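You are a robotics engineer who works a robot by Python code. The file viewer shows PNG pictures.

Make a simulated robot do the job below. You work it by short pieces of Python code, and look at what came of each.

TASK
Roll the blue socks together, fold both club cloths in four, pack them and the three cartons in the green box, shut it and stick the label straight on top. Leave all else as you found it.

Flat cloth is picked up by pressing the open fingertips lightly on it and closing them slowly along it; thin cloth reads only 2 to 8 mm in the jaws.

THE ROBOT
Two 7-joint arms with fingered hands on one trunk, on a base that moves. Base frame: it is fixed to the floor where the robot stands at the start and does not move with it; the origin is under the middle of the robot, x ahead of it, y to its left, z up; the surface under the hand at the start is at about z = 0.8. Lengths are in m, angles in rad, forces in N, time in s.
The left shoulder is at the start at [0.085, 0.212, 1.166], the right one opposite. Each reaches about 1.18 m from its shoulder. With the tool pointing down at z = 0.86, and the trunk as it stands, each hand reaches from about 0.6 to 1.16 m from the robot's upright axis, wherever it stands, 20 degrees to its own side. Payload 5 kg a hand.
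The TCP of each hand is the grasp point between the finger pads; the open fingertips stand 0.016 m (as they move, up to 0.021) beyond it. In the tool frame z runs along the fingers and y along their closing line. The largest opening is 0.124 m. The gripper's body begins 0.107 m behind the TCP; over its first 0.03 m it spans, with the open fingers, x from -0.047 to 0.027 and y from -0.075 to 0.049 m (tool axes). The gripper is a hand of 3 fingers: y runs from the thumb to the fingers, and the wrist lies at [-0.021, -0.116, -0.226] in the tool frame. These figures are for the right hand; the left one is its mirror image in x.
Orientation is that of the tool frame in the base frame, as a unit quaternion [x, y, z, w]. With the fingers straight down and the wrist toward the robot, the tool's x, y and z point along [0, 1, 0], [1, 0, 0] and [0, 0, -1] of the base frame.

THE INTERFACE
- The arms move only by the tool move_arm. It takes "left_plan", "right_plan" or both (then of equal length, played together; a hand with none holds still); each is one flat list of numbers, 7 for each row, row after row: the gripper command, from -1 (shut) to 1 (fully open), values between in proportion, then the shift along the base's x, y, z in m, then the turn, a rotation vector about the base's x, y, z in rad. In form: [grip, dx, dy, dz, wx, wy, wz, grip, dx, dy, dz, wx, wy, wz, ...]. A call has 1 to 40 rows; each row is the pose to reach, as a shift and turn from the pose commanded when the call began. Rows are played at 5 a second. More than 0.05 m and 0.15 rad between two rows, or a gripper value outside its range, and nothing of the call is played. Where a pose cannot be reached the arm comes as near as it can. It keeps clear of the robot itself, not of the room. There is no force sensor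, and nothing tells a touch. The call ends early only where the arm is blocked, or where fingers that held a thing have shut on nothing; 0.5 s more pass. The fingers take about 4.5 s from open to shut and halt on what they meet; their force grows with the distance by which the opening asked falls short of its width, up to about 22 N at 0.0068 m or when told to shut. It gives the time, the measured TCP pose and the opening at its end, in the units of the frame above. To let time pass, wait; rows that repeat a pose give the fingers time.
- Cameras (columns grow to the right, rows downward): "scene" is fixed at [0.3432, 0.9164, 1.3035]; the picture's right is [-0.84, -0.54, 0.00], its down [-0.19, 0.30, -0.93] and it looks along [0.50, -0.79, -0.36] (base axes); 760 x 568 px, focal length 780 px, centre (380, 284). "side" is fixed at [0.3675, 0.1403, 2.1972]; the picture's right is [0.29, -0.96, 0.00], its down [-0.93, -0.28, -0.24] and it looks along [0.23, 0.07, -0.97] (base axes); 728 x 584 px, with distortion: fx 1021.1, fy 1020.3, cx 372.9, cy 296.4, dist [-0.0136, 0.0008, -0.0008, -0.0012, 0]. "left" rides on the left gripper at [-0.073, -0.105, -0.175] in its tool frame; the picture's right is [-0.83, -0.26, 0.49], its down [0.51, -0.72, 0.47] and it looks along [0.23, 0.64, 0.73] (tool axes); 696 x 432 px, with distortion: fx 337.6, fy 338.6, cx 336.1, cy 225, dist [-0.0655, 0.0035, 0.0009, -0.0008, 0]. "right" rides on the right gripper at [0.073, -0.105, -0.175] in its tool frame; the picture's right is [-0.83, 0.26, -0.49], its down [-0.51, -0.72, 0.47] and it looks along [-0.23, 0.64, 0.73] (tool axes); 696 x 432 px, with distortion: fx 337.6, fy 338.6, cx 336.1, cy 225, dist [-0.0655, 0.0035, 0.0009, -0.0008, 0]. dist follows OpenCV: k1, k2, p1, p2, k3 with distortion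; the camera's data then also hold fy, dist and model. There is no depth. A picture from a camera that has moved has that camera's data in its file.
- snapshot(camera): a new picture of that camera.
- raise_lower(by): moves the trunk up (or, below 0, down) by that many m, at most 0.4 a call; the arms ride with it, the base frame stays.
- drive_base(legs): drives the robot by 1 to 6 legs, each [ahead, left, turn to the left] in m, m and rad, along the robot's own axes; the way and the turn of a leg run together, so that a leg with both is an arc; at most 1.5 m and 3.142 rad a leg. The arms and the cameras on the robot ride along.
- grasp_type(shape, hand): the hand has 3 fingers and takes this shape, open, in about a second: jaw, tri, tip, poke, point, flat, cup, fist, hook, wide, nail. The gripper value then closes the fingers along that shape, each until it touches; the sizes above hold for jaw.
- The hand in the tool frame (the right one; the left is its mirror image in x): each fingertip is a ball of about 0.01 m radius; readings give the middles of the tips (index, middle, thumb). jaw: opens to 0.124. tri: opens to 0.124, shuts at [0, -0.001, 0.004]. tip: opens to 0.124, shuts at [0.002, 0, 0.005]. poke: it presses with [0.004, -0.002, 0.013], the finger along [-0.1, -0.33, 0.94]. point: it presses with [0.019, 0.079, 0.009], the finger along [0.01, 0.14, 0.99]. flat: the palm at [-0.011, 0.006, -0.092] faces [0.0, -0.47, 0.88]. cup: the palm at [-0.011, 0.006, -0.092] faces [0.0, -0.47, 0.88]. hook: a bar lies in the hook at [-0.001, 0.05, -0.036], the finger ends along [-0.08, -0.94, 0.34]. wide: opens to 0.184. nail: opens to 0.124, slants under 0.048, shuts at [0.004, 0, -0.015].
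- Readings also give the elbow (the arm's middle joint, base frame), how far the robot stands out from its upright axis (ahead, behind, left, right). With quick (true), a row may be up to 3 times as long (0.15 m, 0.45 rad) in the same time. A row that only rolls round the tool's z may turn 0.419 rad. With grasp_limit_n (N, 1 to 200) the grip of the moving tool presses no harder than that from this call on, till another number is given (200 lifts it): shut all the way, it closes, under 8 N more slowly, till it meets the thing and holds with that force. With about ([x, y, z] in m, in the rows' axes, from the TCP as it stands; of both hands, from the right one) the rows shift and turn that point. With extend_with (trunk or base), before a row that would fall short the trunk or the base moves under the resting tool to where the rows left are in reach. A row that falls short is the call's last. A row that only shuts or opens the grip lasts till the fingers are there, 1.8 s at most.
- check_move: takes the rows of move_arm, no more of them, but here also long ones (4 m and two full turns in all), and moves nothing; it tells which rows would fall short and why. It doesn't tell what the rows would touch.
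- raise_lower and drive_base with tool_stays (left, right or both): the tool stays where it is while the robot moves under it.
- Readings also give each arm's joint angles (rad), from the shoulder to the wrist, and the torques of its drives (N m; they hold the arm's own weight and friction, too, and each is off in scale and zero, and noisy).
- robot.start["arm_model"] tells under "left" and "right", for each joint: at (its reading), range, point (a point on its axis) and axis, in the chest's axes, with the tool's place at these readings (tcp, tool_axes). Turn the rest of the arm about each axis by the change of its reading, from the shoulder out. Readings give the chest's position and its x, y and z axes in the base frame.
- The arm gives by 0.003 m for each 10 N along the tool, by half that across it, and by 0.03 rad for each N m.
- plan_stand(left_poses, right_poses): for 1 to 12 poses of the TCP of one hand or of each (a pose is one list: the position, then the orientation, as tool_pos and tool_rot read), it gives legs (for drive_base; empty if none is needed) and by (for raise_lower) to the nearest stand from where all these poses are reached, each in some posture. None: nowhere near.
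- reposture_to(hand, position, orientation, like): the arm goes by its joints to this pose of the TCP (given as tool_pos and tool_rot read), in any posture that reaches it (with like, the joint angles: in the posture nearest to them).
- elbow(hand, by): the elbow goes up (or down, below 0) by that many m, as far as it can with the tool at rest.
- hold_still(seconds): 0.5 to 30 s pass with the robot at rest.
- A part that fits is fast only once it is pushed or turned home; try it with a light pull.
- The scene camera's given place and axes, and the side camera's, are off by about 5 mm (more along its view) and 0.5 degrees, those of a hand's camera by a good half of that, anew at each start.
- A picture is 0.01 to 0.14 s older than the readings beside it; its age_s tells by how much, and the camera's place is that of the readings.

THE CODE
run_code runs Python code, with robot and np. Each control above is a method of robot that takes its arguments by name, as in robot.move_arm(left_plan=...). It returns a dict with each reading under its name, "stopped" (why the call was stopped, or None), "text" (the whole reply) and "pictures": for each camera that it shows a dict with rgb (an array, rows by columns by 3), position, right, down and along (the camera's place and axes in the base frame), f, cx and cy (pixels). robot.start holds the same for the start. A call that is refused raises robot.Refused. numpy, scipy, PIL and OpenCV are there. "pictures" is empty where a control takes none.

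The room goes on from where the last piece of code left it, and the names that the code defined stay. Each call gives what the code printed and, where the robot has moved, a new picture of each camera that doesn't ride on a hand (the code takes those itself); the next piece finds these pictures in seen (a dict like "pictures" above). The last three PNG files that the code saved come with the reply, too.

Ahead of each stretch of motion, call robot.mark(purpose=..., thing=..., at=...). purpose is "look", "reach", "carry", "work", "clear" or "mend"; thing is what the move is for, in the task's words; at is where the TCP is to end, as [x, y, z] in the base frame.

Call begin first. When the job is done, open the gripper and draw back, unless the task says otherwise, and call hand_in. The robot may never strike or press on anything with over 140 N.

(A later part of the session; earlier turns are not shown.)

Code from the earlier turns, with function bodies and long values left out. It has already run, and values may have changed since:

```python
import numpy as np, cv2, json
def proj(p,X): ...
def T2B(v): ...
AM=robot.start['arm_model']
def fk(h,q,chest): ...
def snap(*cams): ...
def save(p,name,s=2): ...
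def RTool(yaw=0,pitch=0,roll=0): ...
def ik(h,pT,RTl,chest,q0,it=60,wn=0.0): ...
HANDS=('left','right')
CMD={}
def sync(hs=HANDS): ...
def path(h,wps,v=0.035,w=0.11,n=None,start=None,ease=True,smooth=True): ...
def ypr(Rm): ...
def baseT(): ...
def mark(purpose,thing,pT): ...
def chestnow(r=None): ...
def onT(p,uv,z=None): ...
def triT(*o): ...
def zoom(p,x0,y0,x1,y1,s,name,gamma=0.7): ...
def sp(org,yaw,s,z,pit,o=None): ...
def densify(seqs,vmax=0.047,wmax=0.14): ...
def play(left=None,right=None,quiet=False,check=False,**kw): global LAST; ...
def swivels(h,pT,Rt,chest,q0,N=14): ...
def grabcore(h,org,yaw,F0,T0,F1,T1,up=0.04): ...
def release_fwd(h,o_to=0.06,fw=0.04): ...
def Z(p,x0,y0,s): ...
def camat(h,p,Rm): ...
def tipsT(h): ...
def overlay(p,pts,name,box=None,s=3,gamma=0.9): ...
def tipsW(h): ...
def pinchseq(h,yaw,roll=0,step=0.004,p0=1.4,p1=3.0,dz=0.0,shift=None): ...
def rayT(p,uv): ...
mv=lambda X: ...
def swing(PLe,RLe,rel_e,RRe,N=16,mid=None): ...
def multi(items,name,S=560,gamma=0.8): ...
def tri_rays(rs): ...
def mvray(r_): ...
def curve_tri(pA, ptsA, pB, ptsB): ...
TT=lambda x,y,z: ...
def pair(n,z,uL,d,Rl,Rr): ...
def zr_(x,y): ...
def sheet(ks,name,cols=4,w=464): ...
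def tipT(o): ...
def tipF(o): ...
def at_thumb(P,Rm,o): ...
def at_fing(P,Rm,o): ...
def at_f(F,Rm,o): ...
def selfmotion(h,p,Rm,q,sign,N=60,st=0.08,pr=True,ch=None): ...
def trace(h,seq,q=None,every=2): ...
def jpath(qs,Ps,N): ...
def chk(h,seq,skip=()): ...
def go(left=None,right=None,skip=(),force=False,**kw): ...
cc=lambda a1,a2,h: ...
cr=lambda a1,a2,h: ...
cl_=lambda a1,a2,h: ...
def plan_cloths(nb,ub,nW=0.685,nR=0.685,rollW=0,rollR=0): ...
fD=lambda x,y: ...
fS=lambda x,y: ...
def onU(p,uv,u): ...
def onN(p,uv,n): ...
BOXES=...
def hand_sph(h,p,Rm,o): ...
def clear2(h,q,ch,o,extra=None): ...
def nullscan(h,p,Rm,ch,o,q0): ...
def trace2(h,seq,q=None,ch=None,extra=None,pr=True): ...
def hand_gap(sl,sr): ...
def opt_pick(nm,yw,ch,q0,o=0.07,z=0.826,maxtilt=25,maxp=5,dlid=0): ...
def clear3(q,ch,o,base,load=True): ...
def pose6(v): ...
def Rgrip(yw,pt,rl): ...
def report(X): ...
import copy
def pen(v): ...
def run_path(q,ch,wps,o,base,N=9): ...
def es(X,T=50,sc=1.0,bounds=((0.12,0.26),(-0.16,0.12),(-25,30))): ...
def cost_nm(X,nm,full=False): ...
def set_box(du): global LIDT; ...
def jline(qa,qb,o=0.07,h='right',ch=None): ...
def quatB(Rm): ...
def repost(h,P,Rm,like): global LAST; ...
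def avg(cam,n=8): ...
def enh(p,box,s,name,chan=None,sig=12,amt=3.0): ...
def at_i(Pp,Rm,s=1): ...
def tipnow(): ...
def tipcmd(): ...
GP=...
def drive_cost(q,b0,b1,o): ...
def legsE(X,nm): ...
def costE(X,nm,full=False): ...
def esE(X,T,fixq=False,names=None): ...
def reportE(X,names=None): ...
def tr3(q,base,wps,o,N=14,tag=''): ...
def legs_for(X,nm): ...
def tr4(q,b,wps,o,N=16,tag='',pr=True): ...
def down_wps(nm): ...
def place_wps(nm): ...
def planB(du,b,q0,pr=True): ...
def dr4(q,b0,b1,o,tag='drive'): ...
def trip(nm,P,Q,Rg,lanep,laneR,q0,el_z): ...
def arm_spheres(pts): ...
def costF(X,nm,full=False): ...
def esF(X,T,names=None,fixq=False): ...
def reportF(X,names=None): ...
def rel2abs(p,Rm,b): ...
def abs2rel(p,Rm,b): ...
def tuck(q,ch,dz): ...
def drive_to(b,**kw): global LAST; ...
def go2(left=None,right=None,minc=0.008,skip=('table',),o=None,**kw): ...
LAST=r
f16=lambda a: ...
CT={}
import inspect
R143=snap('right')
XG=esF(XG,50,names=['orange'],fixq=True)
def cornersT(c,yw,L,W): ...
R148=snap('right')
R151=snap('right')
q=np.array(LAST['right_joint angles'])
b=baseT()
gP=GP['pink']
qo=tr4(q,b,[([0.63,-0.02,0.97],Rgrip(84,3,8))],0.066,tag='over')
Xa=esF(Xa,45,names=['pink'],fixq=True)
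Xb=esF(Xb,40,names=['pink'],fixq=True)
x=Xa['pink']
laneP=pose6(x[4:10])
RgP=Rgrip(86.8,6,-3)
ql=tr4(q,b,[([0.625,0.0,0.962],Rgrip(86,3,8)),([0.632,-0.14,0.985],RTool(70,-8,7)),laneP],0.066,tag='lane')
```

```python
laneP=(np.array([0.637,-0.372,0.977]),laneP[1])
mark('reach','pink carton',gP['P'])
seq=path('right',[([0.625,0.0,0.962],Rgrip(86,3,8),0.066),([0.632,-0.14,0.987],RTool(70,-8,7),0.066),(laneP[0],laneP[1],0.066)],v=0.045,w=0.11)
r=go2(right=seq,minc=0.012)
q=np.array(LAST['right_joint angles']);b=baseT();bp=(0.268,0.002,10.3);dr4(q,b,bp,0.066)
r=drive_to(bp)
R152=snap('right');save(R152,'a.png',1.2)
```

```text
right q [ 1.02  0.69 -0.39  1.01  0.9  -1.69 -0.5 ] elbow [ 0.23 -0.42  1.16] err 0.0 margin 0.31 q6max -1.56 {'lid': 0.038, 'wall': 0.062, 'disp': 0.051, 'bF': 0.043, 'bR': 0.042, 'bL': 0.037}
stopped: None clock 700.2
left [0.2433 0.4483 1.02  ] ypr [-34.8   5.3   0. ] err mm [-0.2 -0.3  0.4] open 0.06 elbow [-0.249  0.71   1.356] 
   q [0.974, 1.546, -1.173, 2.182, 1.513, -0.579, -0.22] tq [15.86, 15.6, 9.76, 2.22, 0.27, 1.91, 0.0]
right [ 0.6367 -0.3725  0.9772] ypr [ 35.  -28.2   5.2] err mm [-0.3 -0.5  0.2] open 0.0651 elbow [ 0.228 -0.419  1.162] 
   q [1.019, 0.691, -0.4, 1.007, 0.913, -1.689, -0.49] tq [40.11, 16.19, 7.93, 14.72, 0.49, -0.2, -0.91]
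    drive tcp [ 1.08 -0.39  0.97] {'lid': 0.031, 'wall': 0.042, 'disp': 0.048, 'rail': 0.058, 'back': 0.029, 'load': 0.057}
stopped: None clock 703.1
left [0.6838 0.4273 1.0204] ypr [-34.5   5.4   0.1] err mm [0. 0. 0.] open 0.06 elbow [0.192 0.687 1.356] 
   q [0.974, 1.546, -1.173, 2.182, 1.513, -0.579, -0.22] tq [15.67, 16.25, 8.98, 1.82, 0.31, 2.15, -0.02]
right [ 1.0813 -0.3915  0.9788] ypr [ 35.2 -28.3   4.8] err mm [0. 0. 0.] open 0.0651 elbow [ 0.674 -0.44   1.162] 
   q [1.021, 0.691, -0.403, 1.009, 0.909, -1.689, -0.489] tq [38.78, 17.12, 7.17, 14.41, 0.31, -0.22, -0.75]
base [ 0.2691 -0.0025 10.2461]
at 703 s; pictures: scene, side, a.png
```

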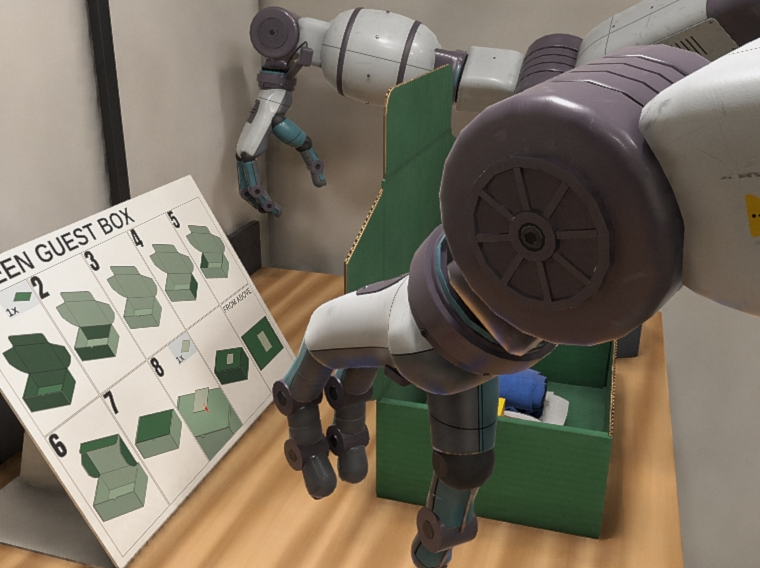

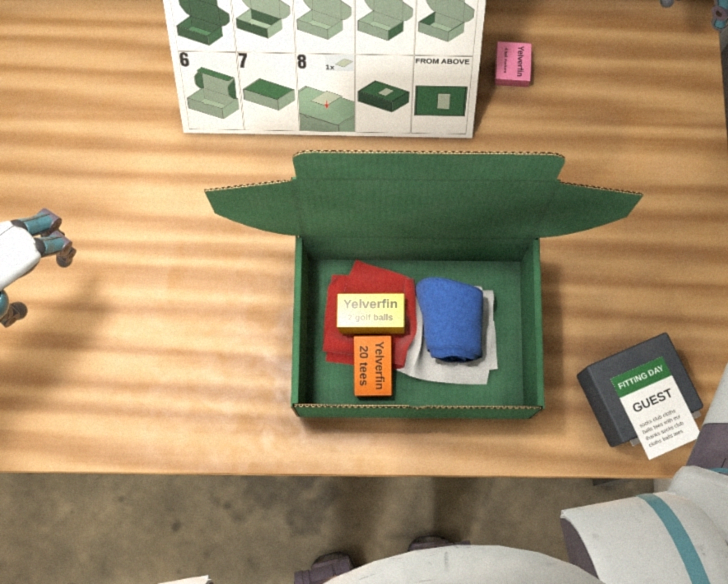

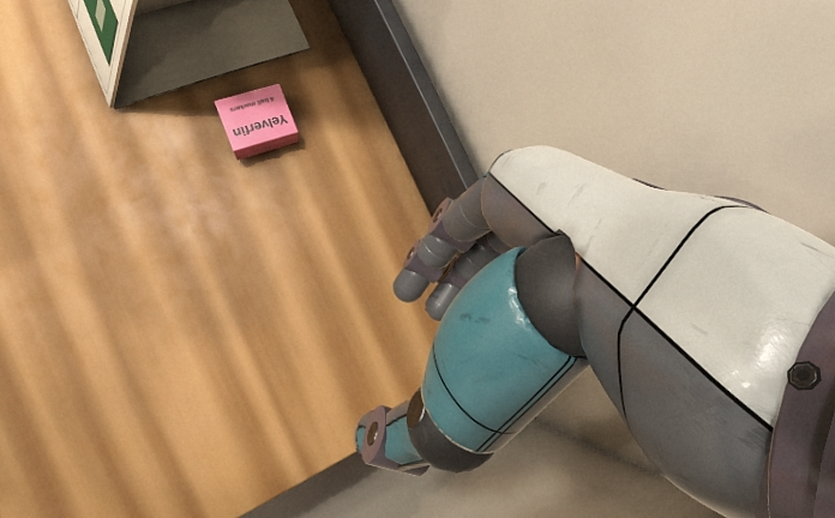

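```python
for X_ in cornersT(CT['pink'],86.8,0.0585,0.051): print(np.round(X_,4),np.round(proj(R152,T2B(X_))*1.2,1))
seq=path('right',[(gP['P']+[0.002,-0.016,0.05],RgP,0.066)],v=0.035,w=0.11)
r=go2(right=seq,minc=0.015)
R153=snap('right');save(R153,'a.png',1.5)
```

```text
[ 1.0487 -0.1453  0.8327] [214.2 100.3]
[ 1.0458 -0.1962  0.8327] [234.2 152.7]
[ 1.1043 -0.1994  0.8327] [298.6 133.6]
[ 1.1071 -0.1485  0.8327] [278.5  83.3]
  right q [ 0.82  0.52 -0.29  1.07  1.31 -1.46 -1.37] elbow [ 0.64 -0.38  1.07] err 0.0 margin 0.34 q6max -1.46 {'lid': 0.044, 'board': 0.022, 'wall': 0.04, 'rail': 0.054, 'back': 0.034}
stopped: None clock 706.1
left [0.6859 0.4271 1.0202] ypr [-34.6   5.3  -0. ] err mm [ 2.1 -0.2 -0.2] open 0.06 elbow [0.193 0.686 1.356] 
   q [0.974, 1.546, -1.173, 2.182, 1.513, -0.579, -0.22] tq [16.03, 15.88, 9.21, 1.51, 0.4, 2.15, -0.09]
right [ 1.0811 -0.1882  0.8773] ypr [86.6  5.7 -2.9] err mm [ 2.6  0.1 -0.7] open 0.0651 elbow [ 0.643 -0.378  1.072] 
   q [0.822, 0.517, -0.293, 1.066, 1.302, -1.466, -1.367] tq [38.02, 14.66, 6.37, 16.03, 1.14, -0.3, -0.6]
at 706 s; pictures: scene, side, a.png
```

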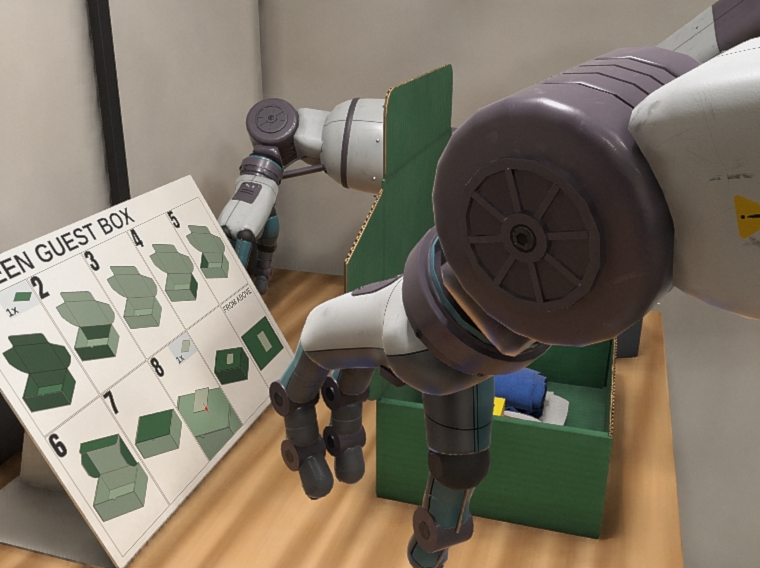

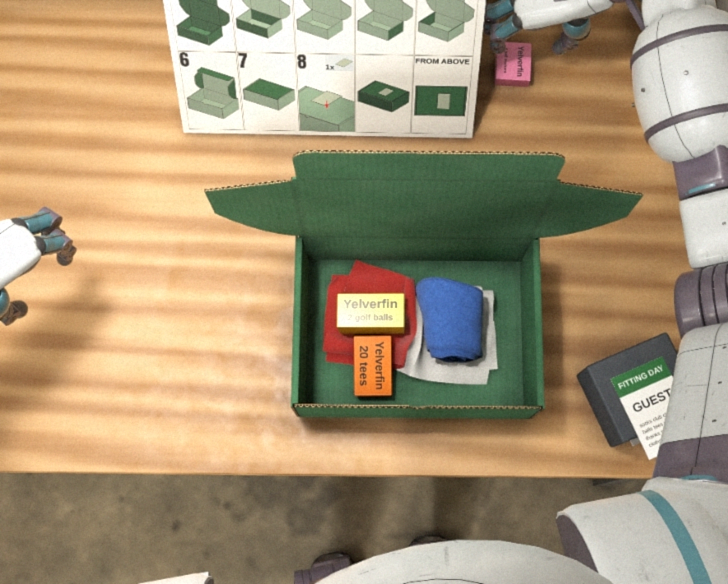

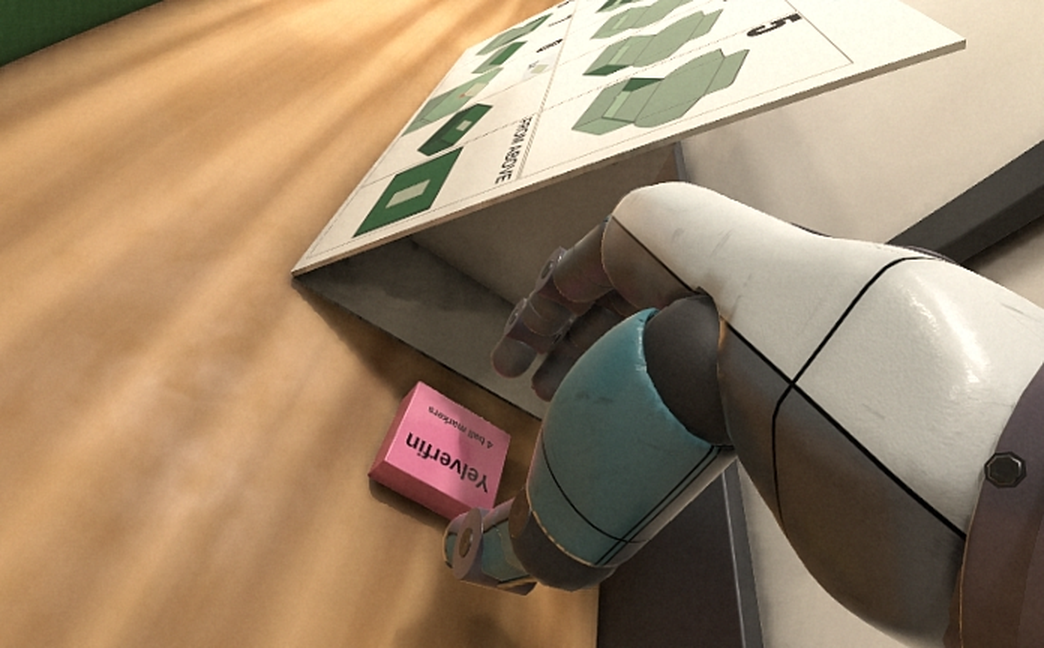

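```python
zoom(R153,225,235,365,365,7,'a.png')
for X_ in cornersT(CT['pink'],86.8,0.0585,0.051): print(np.round(X_,4),np.round(proj(R153,T2B(X_))*1.5,1))
for z in (0.830,0.8327):
    for uv in [(419,381),(382,459),(511,436)]: print(z,onT(R153,np.array(uv)/1.5,z))
for z in (0.809,0.812): print(onT(R153,np.array((369,475))/1.5,z))
print(baseT())
```

```text
[ 1.0487 -0.1453  0.8327] [424.5 379.1]
[ 1.0458 -0.1962  0.8327] [388.5 462. ]
[ 1.1043 -0.1994  0.8327] [493.5 518.6]
[ 1.1071 -0.1485  0.8327] [514.3 433.4]
0.83 [ 1.047 -0.146  0.83 ]
0.83 [ 1.0432 -0.1948  0.83  ]
0.83 [ 1.1069 -0.1491  0.83  ]
0.8327 [ 1.0463 -0.1481  0.8327]
0.8327 [ 1.0426 -0.1962  0.8327]
0.8327 [ 1.1054 -0.1511  0.8327]
[ 1.0453 -0.1942  0.809 ]
[ 1.0446 -0.1957  0.812 ]
[ 0.2679 -0.0011 10.2461]
at 706 s; pictures: a.png
```

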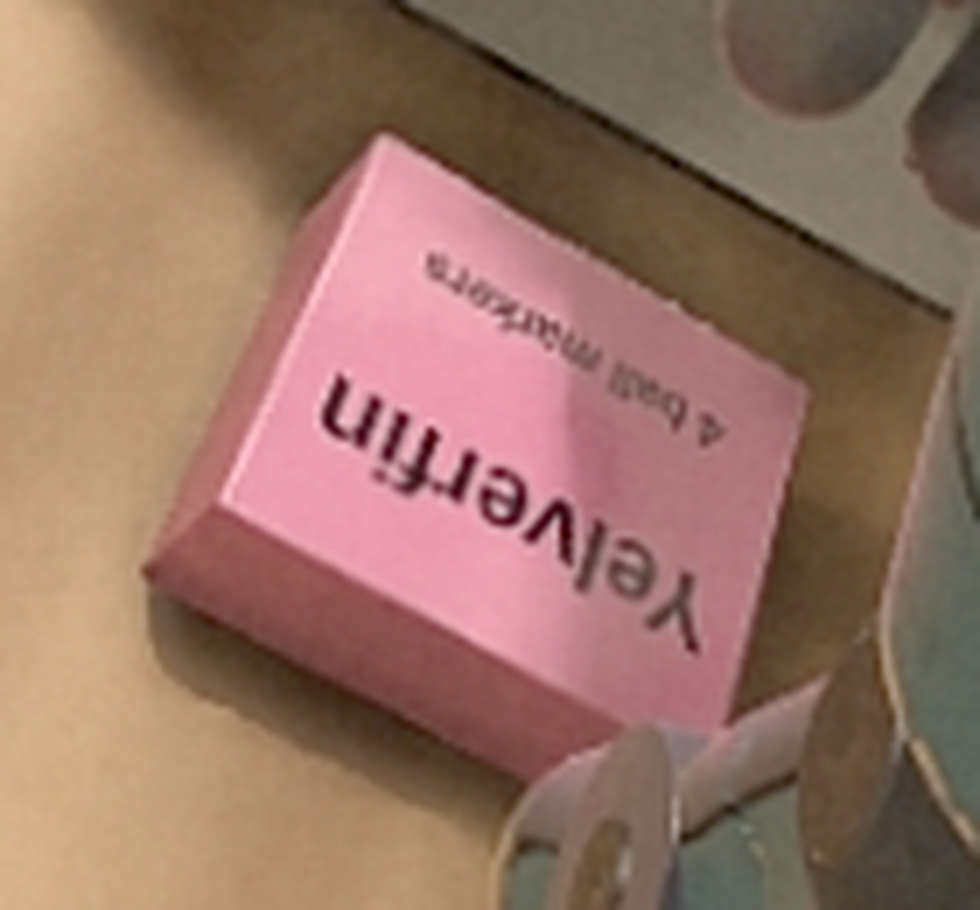

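```python
gg={h:CMD[h][2] for h in HANDS};sync()
for h in HANDS: CMD[h][2]=gg[h]
RgP=Rgrip(86.8,4,-3);PPg=np.array([1.072,-0.1725,0.827])
seq=path('right',[(PPg+[0.002,-0.002,0.022],RgP,0.066),(PPg,RgP,0.066)],n=4)
seq+=[(PPg,RgP,0.0)]
r=go2(right=seq,o=0.066,minc=0.012,grasp_limit_n=8)
print(r['right_opening'])
R154=snap('right');save(R154,'a.png',1.5)
```

```text
right q [ 0.79  0.49 -0.32  1.04  1.26 -1.41 -1.39] elbow [ 0.64 -0.37  1.06] err 0.0002 margin 0.55 q6max -1.41 {'lid': 0.023, 'board': 0.017, 'back': 0.061, 'table': 0.05}
stopped: None clock 708.9
left [0.6861 0.427  1.0201] ypr [-34.6   5.3  -0. ] err mm [ 0.2 -0.1 -0.1] open 0.06 elbow [0.193 0.686 1.356] 
   q [0.974, 1.546, -1.173, 2.182, 1.513, -0.579, -0.22] tq [16.62, 16.48, 9.41, 1.45, 0.44, 2.01, -0.09]
right [ 1.0713 -0.1728  0.8263] ypr [86.5  4.2 -2.8] err mm [-0.7 -0.3 -0.7] open 0.0456 elbow [ 0.635 -0.365  1.056] 
   q [0.789, 0.485, -0.316, 1.035, 1.265, -1.408, -1.395] tq [37.88, 13.46, 5.91, 16.43, 1.36, -0.26, -0.73]
0.0456
at 709 s; pictures: scene, side, a.png
```

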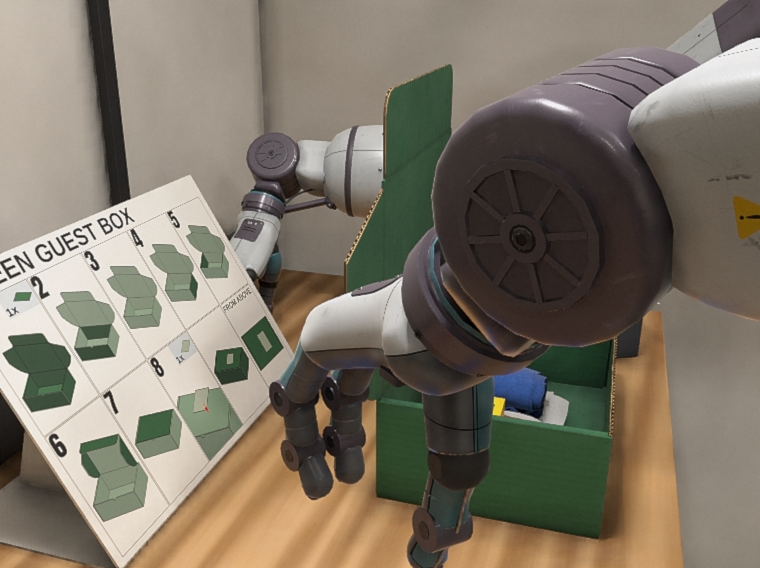

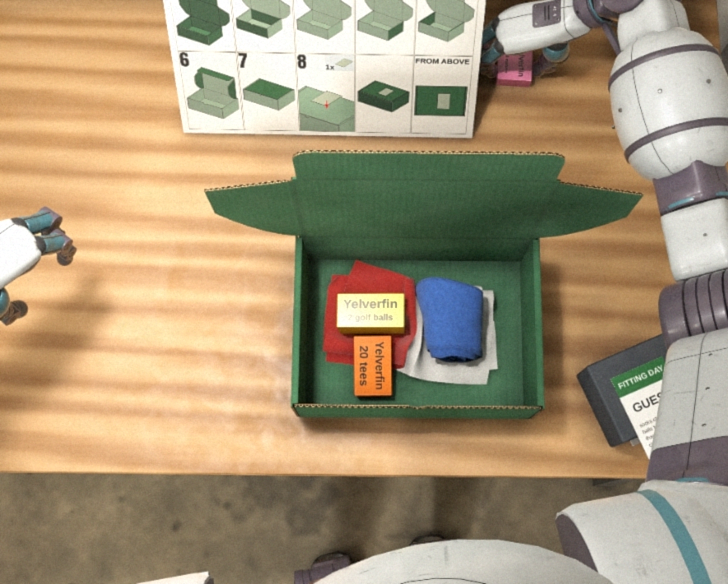

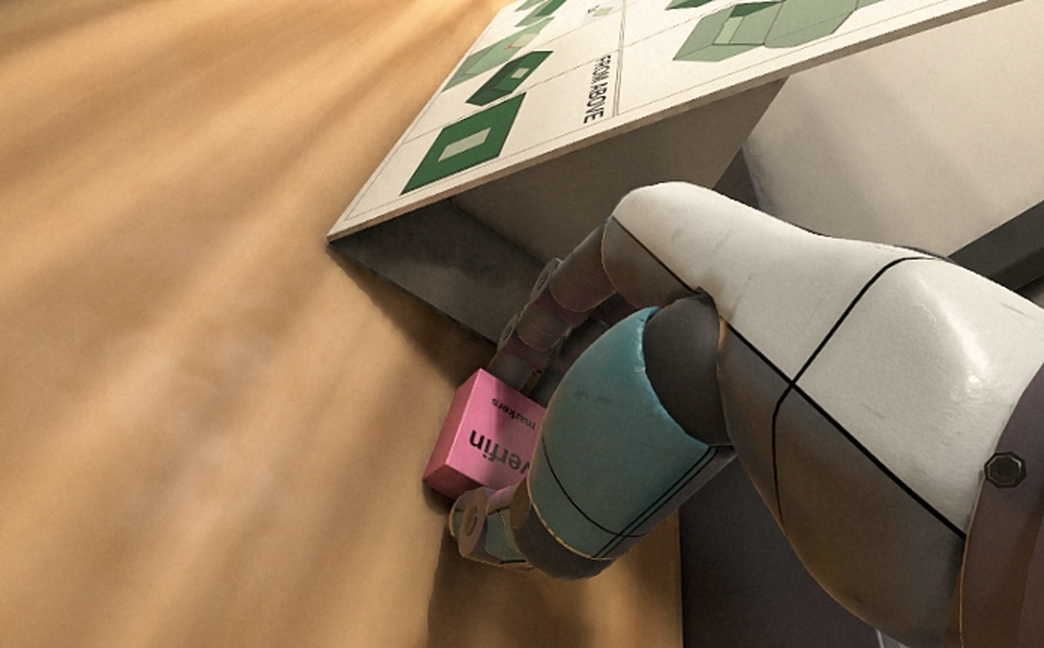

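```python
q=np.array(LAST['right_joint angles']);b=baseT();Q=(-0.172,0.02,10.25)
lane=([1.078,-0.397,0.977],RTool(52,-22,4))
ql=tr4(q,b,[(PPg+[0.002,-0.016,0.05],RgP),lane],0.047,tag='lift');dr4(ql,b,Q,0.047)
RpP=Rgrip(90,4,-3)
q2=tr4(ql,Q,[([0.638,-0.14,0.987],RTool(72,-6,2)),([0.635,0.01,0.962],Rgrip(87,3,-2)),([0.635,0.03,0.9],RpP)],0.047,tag='over')
```

```text
lift [ 0.97  0.72 -0.37  1.07  1.01 -1.66 -0.76] elb [ 0.66 -0.46  1.15] err 0.0002 marg 0.35 q6 -1.43 {'lid': 0.029, 'board': 0.02, 'wall': 0.023, 'back': 0.046}
    drive tcp [ 0.64 -0.38  0.98] {'lid': 0.031, 'wall': 0.023, 'disp': 0.059, 'back': 0.046}
    over [ 0.9   0.32 -0.44  1.13  1.17 -1.41 -1.17] elb [ 0.23 -0.26  1.07] err 0.0 marg 0.35 q6 -1.41 {'wall': 0.05, 'bF': 0.051, 'bR': 0.047, 'bL': 0.031}
at 709 s; pictures: none, as the robot has not moved
```

```python
lane=([1.079,-0.392,0.977],RTool(38,-28,5))
ql=tr4(q,b,[(PPg+[0.002,-0.016,0.05],RgP),lane],0.047,tag='lift');dr4(ql,b,Q,0.047)
mark('carry','pink carton',[0.635,0.031,0.862])
seq=path('right',[(PPg+[0.002,-0.016,0.05],RgP,0.0),(lane[0],lane[1],0.0)],v=0.035,w=0.11)
r=go2(right=seq,o=0.047,minc=0.015)
if r['right_opening']>0.04 and not r['stopped']:
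    r=drive_to(Q)
R155=snap('right');save(R155,'a.png',1.5)
```

```text
lift [ 1.01  0.69 -0.4   1.03  0.92 -1.7  -0.53] elb [ 0.67 -0.44  1.16] err 0.0 marg 0.31 q6 -1.44 {'lid': 0.031, 'board': 0.021, 'wall': 0.037, 'back': 0.032}
    drive tcp [ 0.64 -0.37  0.98] {'lid': 0.03, 'wall': 0.037, 'disp': 0.055, 'back': 0.032, 'load': 0.058}
  right q [ 1.01  0.7  -0.4   1.03  0.92 -1.69 -0.53] elbow [ 0.67 -0.44  1.16] err 0.0 margin 0.31 q6max -1.43 {'lid': 0.029, 'board': 0.021, 'wall': 0.037, 'rail': 0.07, 'back': 0.032}
stopped: None clock 712.2
left [0.6861 0.4273 1.0199] ypr [-34.6   5.3  -0. ] err mm [ 0.2  0.3 -0.3] open 0.06 elbow [0.193 0.686 1.356] 
   q [0.974, 1.546, -1.173, 2.182, 1.513, -0.579, -0.22] tq [16.62, 15.68, 9.06, 1.59, 0.32, 2.21, -0.1]
right [ 1.0784 -0.3921  0.9766] ypr [ 38.  -27.9   5.1] err mm [-0.6 -0.1 -0.4] open 0.0447 elbow [ 0.671 -0.443  1.158] 
   q [1.005, 0.695, -0.389, 1.026, 0.92, -1.698, -0.531] tq [38.99, 18.05, 7.89, 14.57, 0.3, -0.34, -0.73]
stopped: None clock 715.5
left [0.2426 0.4481 1.0197] ypr [-34.4   5.3   0. ] err mm [0. 0. 0.] open 0.06 elbow [-0.251  0.705  1.356] 
   q [0.974, 1.546, -1.173, 2.182, 1.511, -0.579, -0.22] tq [16.74, 16.29, 9.53, 2.27, 0.61, 1.98, -0.15]
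right [ 0.6371 -0.3707  0.9762] ypr [ 38.2 -27.9   5.1] err mm [0. 0. 0.] open 0.0447 elbow [ 0.229 -0.422  1.158] 
   q [1.004, 0.695, -0.387, 1.028, 0.92, -1.696, -0.532] tq [39.87, 17.94, 7.63, 14.68, 0.27, -0.39, -0.75]
base [-0.1737  0.0204 10.7617]
at 715 s; pictures: scene, side, a.png
```

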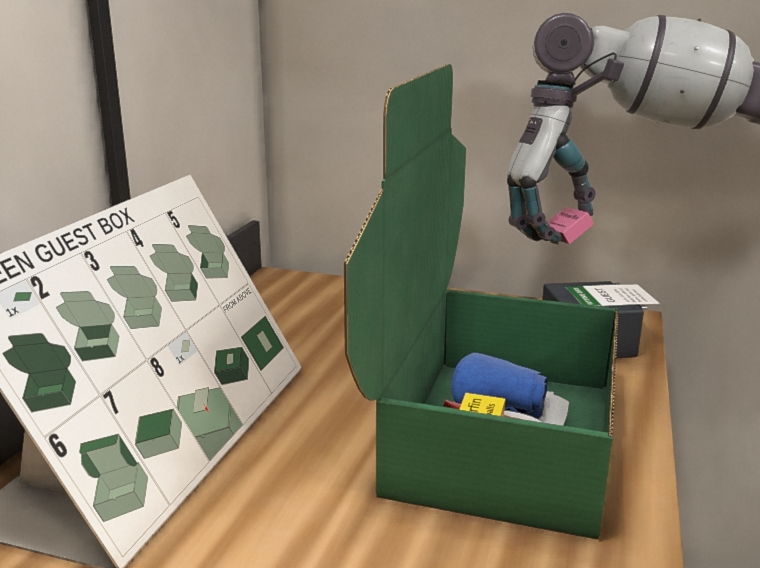

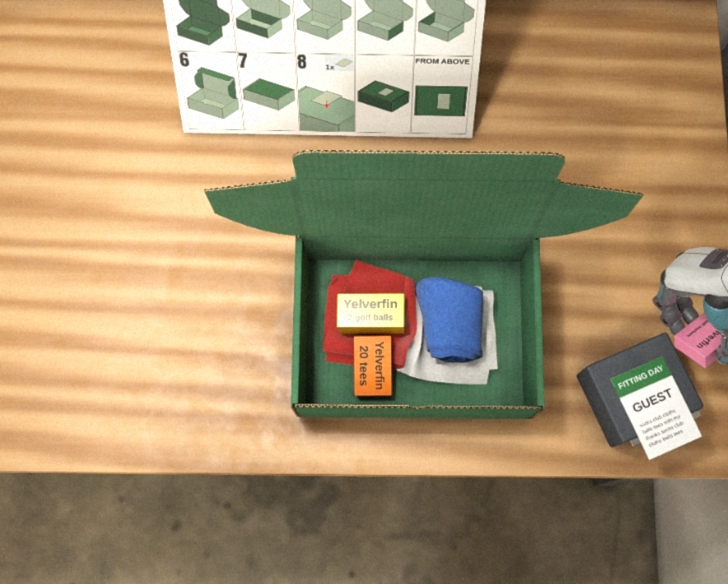

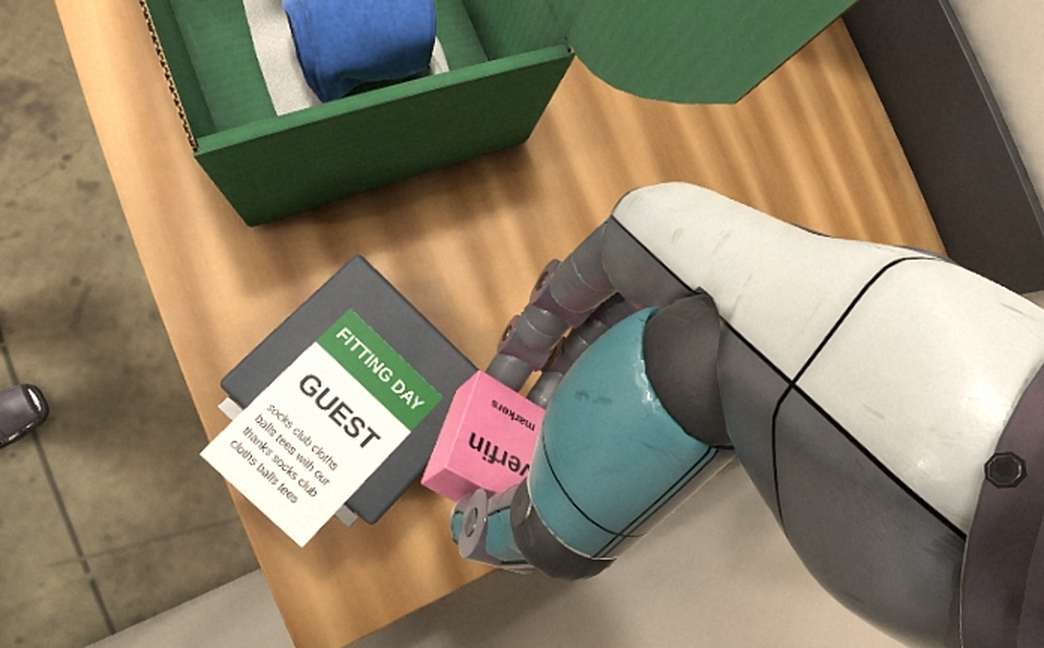

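```python
print(triT([R151,seen['side']],[(329/1.2,336/1.2),(354.5,395)]) if True else '')
seq=path('right',[([0.636,-0.14,0.987],RTool(70,-8,2),0.0),([0.634,0.005,0.962],Rgrip(86,3,-2),0.0),([0.633,0.031,0.895],RpP,0.0)],v=0.04,w=0.11)
r=go2(right=seq,o=0.047,minc=0.012)
R156=snap('right');save(R156,'a.png',1.5)
```

```text
Traceback (most recent call last):
  File "code324", line 1, in <module>
    print(triT([R151,seen['side']],[(329/1.2,336/1.2),(354.5,395)]) if True else '')
          ~~~~^^^^^^^^^^^^^^^^^^^^^^^^^^^^^^^^^^^^^^^^^^^^^^^^^^^^^
  File "code12", line 7, in triT
    X,e=tri(*o);return B2T(X),e
        ~~~^^^^
  File "code3", line 24, in tri
    o,d=ray(p,uv);M=np.eye(3)-np.outer(d,d);A+=M;b+=M@o;rs.append((o,M))
        ~~~^^^^^^
  File "code3", line 11, in ray
    n=cv2.undistortPoints(np.array(uv,float).reshape(1,1,2),Kof(p),Dof(p)).ravel()
                          ~~~~~~~~^^^^^^^^^^
TypeError: float() argument must be a string or a real number, not 'dict'
at 715 s; pictures: none, as the robot has not moved
```

```python
print(triT((R151,(329/1.2,336/1.2)),(seen['side'],(354.5,395))))
seq=path('right',[([0.636,-0.14,0.987],RTool(70,-8,2),0.0),([0.634,0.005,0.962],Rgrip(86,3,-2),0.0),([0.633,0.031,0.895],RpP,0.0)],v=0.04,w=0.11)
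r=go2(right=seq,o=0.047,minc=0.012)
R156=snap('right');save(R156,'a.png',1.5)
```

```text
(array([0.5837, 0.0579, 0.8346]), [0.0021, 0.0021])
  right q [ 0.9   0.32 -0.43  1.12  1.16 -1.41 -1.17] elbow [ 0.23 -0.26  1.07] err 0.0 margin 0.31 q6max -1.41 {'lid': 0.054, 'wall': 0.061, 'disp': 0.058, 'bF': 0.048, 'bR': 0.046, 'bL': 0.029}
stopped: None clock 718.7
left [0.2428 0.4477 1.0207] ypr [-34.4   5.3   0.1] err mm [ 0.2 -0.4  1. ] open 0.06 elbow [-0.251  0.705  1.356] 
   q [0.974, 1.546, -1.173, 2.182, 1.513, -0.579, -0.22] tq [15.27, 15.66, 9.15, 0.89, 0.46, 1.97, -0.15]
right [0.633  0.0312 0.8956] ypr [89.8  4.2 -2.8] err mm [0.  0.2 0.6] open 0.0447 elbow [ 0.232 -0.258  1.067] 
   q [0.899, 0.318, -0.433, 1.11, 1.166, -1.408, -1.173] tq [40.38, 4.69, 5.55, 16.64, 1.07, 0.13, -0.58]
at 719 s; pictures: scene, side, a.png
```

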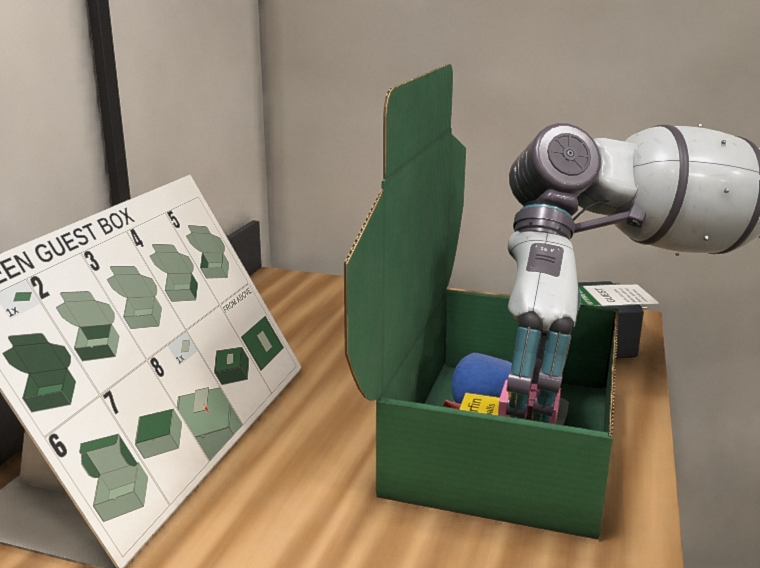

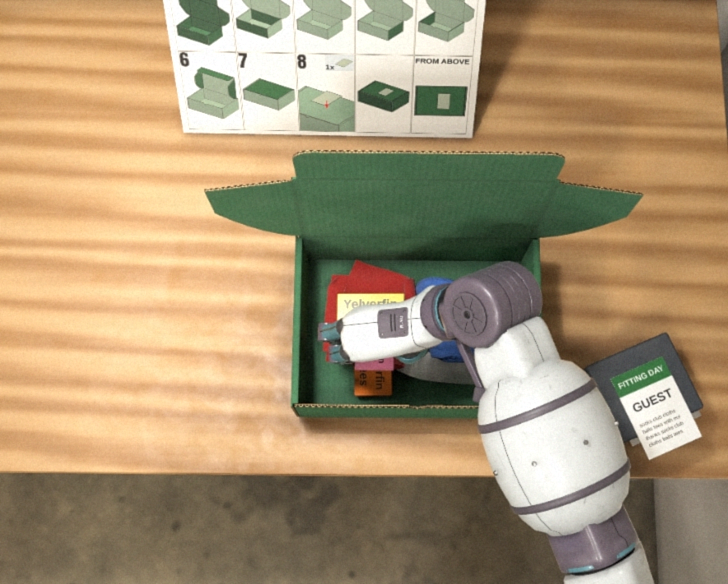

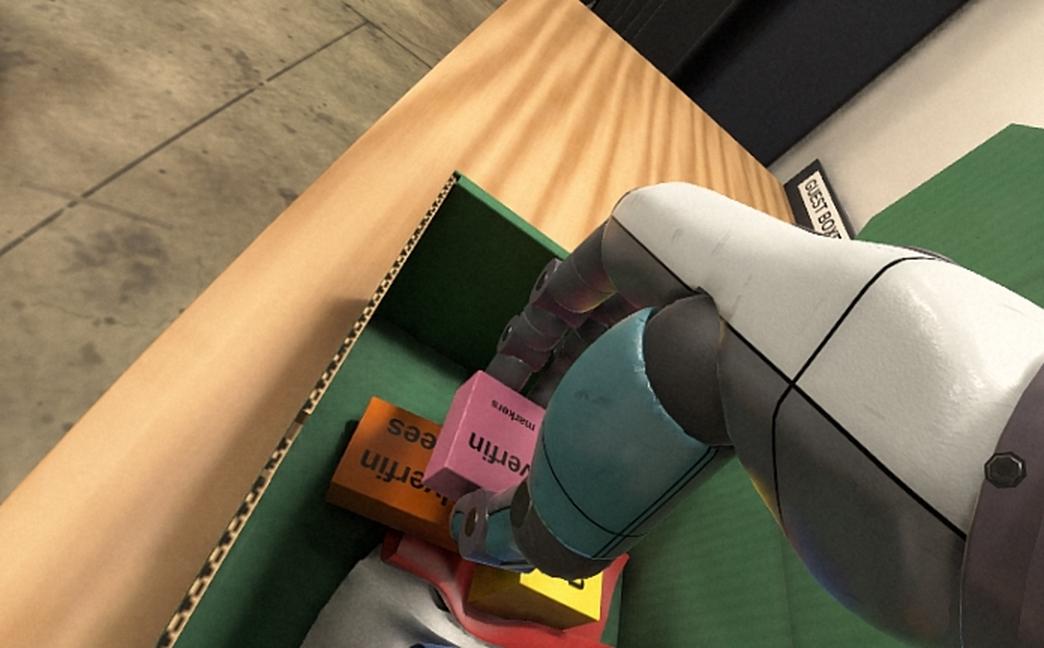

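```python
print(onT(R156,(479/1.5,369/1.5),0.899),onT(R156,(447/1.5,468/1.5),0.899),onT(R156,(373/1.5,397/1.5),0.836),onT(R156,(333/1.5,481/1.5),0.836),onT(R156,(599/1.5,621/1.5),0.868),onT(R156,(468/1.5,602/1.5),0.822))
PpP=np.array([0.633,0.032,0.8595])
seq=path('right',[(PpP,RpP,0.0)],n=3)
r=go2(right=seq,o=0.047,minc=0.012)
R157=snap('right');save(R157,'a.png',1.5)
```

```text
[0.6076 0.0545 0.899 ] [0.6086 0.0051 0.899 ] [0.5809 0.0556 0.836 ] [0.5822 0.0075 0.836 ] [ 0.7138 -0.0089  0.868 ] [ 0.6697 -0.0102  0.822 ]
  right q [ 0.88  0.3  -0.44  1.06  1.16 -1.36 -1.23] elbow [ 0.23 -0.25  1.06] err 0.0002 margin 0.61 q6max -1.36 {'lid': 0.068, 'bF': 0.046, 'bL': 0.021}
stopped: None clock 719.7
left [0.2426 0.448  1.0201] ypr [-34.4   5.3   0. ] err mm [ 0.1 -0.1  0.4] open 0.06 elbow [-0.251  0.705  1.356] 
   q [0.974, 1.546, -1.173, 2.182, 1.511, -0.579, -0.22] tq [16.78, 16.09, 9.86, 1.93, 0.65, 2.17, -0.17]
right [0.6329 0.033  0.8597] ypr [89.7  4.3 -2.7] err mm [-0.1  1.   0.2] open 0.0447 elbow [ 0.228 -0.252  1.06 ] 
   q [0.885, 0.3, -0.436, 1.052, 1.161, -1.367, -1.225] tq [41.04, 4.73, 4.89, 16.65, 1.13, 0.04, -0.62]
at 720 s; pictures: scene, side, a.png
```

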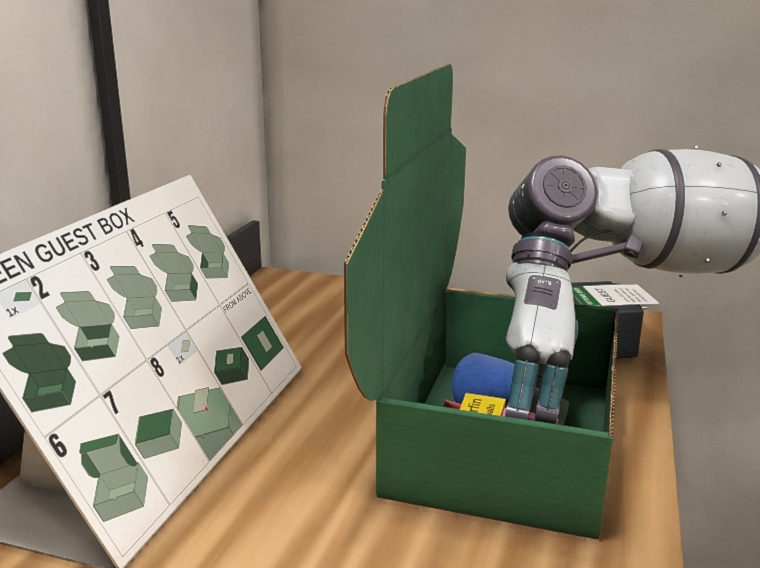

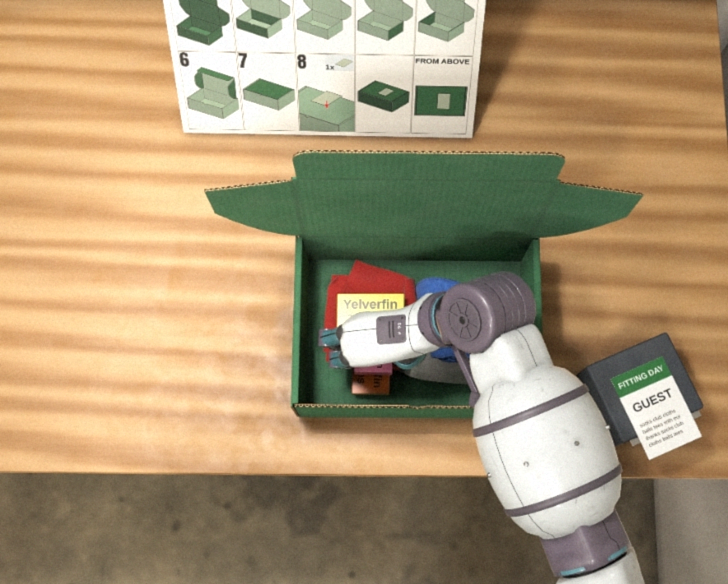

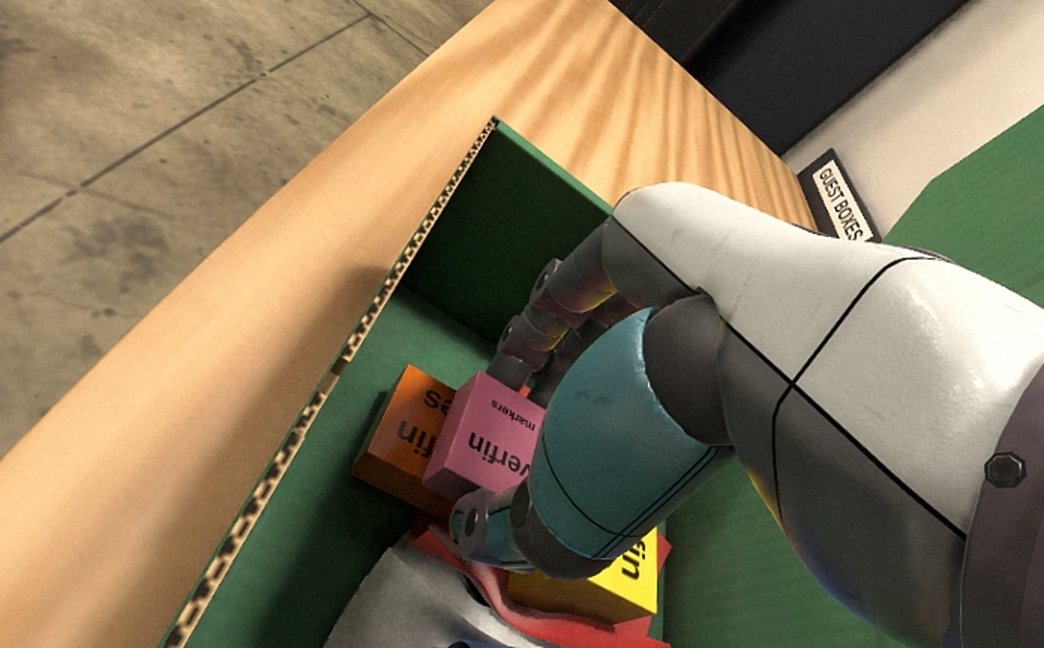

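```python
mark('clear','pink carton',[0.63,0.02,0.955])
seq=[(PpP,RpP,0.062)]+path('right',[([0.633,0.031,0.90],RpP,0.062),([0.63,0.02,0.955],RpP,0.062)],n=5,start=(PpP,RpP,0.062))
r=go2(right=seq,minc=0.012)
R158=snap('right');save(R158,'a.png',1.5)
```

```text
right q [ 0.92  0.35 -0.42  1.21  1.18 -1.48 -1.09] elbow [ 0.24 -0.27  1.08] err 0.0002 margin 0.52 q6max -1.37 {'lid': 0.068, 'bF': 0.046, 'bL': 0.017}
stopped: None clock 722.6
left [0.2423 0.4478 1.0196] ypr [-34.4   5.3   0. ] err mm [-0.3 -0.2 -0.1] open 0.06 elbow [-0.251  0.705  1.356] 
   q [0.974, 1.546, -1.173, 2.182, 1.513, -0.579, -0.222] tq [16.01, 16.35, 9.54, 1.61, 0.38, 2.07, -0.1]
right [0.6298 0.0199 0.9544] ypr [89.8  4.1 -3. ] err mm [-0.2 -0.1 -0.6] open 0.06 elbow [ 0.238 -0.274  1.078] 
   q [0.922, 0.353, -0.414, 1.21, 1.18, -1.484, -1.094] tq [42.3, 4.47, 6.47, 15.67, 1.19, 0.03, -0.66]
at 723 s; pictures: scene, side, a.png
```

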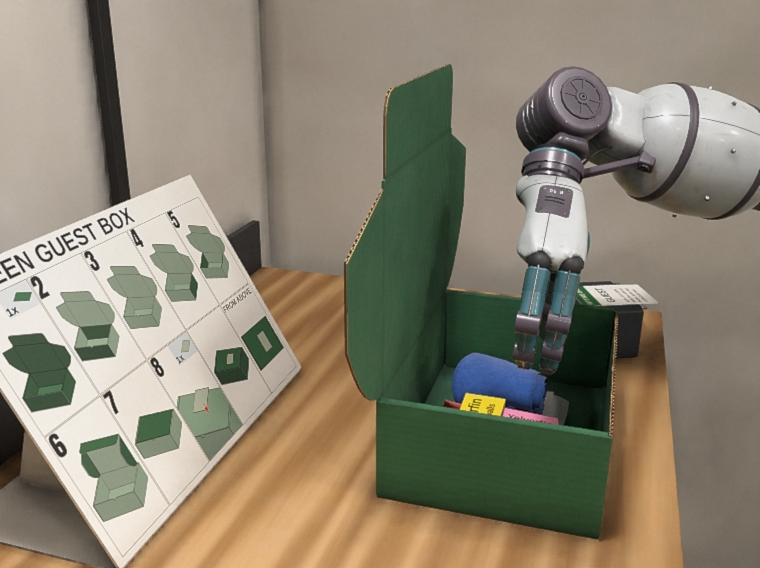

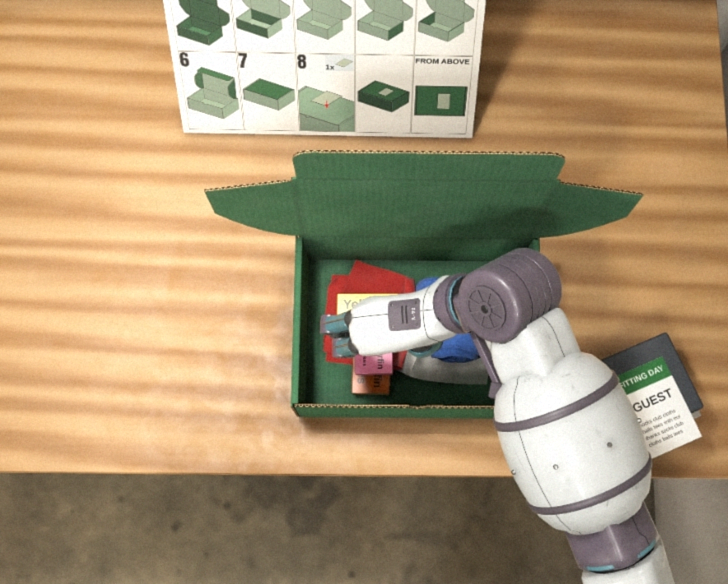

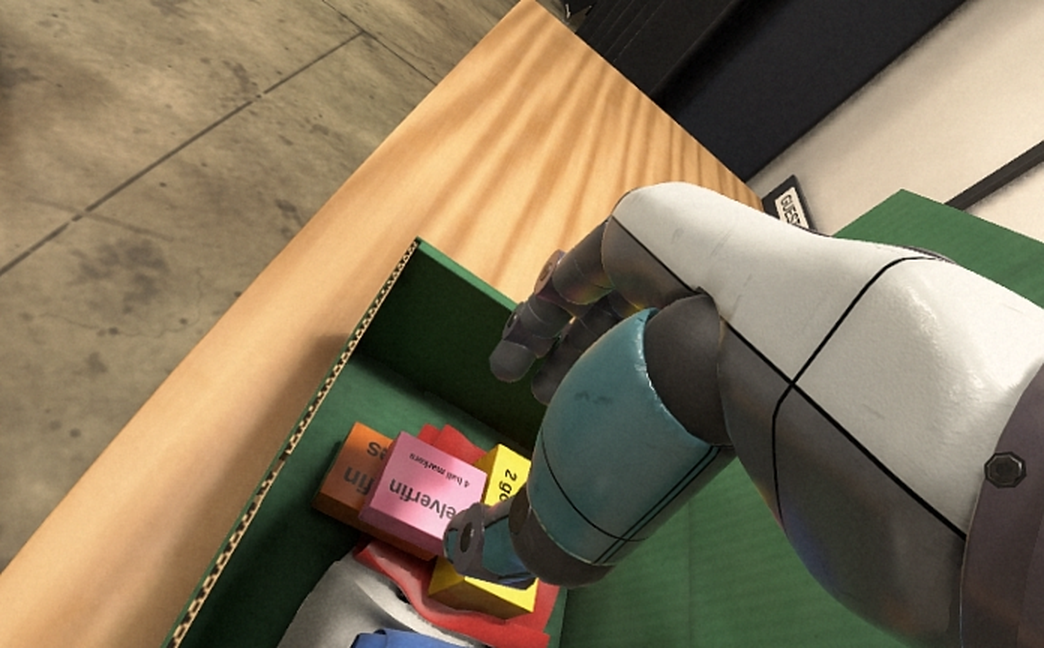

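```python
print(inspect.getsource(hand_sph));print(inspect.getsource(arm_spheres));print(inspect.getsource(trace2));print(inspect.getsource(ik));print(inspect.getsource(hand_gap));print(BOXES)
print(fk('right',np.array(LAST['right_joint angles']),chestnow())[2])
print(AM['right']['range'] if 'range' in AM['right'] else [j['range'] for j in AM['right']['joints']])
zoom(R143,260,90,380,190,8,'a.png',0.6);zoom(R148,300,50,420,150,8,'b.png',0.6)
Dv=avg([snap('side') for i in range(6)]) if True else None
zoom(Dv,190,135,660,290,3,'c.png',0.7)
```

```text
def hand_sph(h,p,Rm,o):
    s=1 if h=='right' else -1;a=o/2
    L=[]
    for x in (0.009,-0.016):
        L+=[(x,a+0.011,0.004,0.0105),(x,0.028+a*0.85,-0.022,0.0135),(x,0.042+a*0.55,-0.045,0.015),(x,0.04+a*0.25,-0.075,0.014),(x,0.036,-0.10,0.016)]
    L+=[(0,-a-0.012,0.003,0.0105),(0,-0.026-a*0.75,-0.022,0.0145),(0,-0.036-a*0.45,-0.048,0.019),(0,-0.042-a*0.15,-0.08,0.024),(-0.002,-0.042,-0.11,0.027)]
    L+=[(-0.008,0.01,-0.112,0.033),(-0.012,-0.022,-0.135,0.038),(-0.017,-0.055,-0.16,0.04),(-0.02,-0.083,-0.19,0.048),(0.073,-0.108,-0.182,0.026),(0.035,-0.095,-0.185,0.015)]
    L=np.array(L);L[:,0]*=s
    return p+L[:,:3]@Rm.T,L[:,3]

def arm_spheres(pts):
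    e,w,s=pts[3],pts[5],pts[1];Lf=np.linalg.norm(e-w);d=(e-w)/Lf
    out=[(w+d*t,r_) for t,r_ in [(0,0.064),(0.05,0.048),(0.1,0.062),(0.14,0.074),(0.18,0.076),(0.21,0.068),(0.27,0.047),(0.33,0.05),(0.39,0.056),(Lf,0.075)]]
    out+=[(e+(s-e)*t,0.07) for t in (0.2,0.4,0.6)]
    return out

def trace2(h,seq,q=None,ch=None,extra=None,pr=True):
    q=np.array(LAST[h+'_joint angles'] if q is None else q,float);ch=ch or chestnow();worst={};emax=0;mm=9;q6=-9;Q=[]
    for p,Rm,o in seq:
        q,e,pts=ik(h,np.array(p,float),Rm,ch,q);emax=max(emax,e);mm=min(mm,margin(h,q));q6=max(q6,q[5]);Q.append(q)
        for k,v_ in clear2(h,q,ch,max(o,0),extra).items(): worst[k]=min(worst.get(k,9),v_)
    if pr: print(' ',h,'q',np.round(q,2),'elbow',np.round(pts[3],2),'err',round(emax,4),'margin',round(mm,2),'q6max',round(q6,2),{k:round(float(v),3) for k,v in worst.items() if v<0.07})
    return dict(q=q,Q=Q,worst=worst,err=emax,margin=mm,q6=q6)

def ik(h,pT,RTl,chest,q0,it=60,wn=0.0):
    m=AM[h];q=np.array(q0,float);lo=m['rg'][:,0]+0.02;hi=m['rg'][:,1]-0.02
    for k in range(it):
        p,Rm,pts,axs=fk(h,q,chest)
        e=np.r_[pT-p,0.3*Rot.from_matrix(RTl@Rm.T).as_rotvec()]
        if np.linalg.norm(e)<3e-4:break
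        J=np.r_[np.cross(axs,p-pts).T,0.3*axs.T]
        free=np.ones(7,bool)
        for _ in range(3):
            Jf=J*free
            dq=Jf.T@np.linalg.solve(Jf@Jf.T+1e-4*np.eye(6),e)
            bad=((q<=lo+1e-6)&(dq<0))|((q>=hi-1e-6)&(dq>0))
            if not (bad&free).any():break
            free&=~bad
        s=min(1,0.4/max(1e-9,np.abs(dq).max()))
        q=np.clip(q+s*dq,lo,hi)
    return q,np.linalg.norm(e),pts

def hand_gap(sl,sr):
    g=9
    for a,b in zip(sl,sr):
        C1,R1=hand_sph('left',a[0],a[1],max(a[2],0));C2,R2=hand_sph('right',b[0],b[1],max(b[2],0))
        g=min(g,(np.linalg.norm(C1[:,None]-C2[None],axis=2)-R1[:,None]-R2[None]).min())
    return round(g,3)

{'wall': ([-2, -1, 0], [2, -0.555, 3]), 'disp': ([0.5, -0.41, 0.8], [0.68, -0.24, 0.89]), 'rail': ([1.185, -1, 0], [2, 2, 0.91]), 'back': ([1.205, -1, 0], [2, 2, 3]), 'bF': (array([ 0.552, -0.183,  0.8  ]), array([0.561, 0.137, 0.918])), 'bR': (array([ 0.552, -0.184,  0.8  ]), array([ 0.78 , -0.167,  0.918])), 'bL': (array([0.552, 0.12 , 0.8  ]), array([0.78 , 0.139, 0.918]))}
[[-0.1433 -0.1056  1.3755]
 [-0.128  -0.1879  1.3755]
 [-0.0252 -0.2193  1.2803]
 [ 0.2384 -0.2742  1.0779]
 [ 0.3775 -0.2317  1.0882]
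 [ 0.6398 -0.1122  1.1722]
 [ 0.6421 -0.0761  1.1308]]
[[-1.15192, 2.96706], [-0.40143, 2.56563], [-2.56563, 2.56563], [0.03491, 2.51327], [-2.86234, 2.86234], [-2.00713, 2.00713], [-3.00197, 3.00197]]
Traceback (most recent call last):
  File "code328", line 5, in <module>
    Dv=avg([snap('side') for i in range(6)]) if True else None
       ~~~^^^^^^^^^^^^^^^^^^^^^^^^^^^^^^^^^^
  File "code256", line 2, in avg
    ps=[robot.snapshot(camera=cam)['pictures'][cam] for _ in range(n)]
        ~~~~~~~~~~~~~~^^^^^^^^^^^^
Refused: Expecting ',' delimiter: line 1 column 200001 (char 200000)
at 723 s; pictures: a.png, b.png
```

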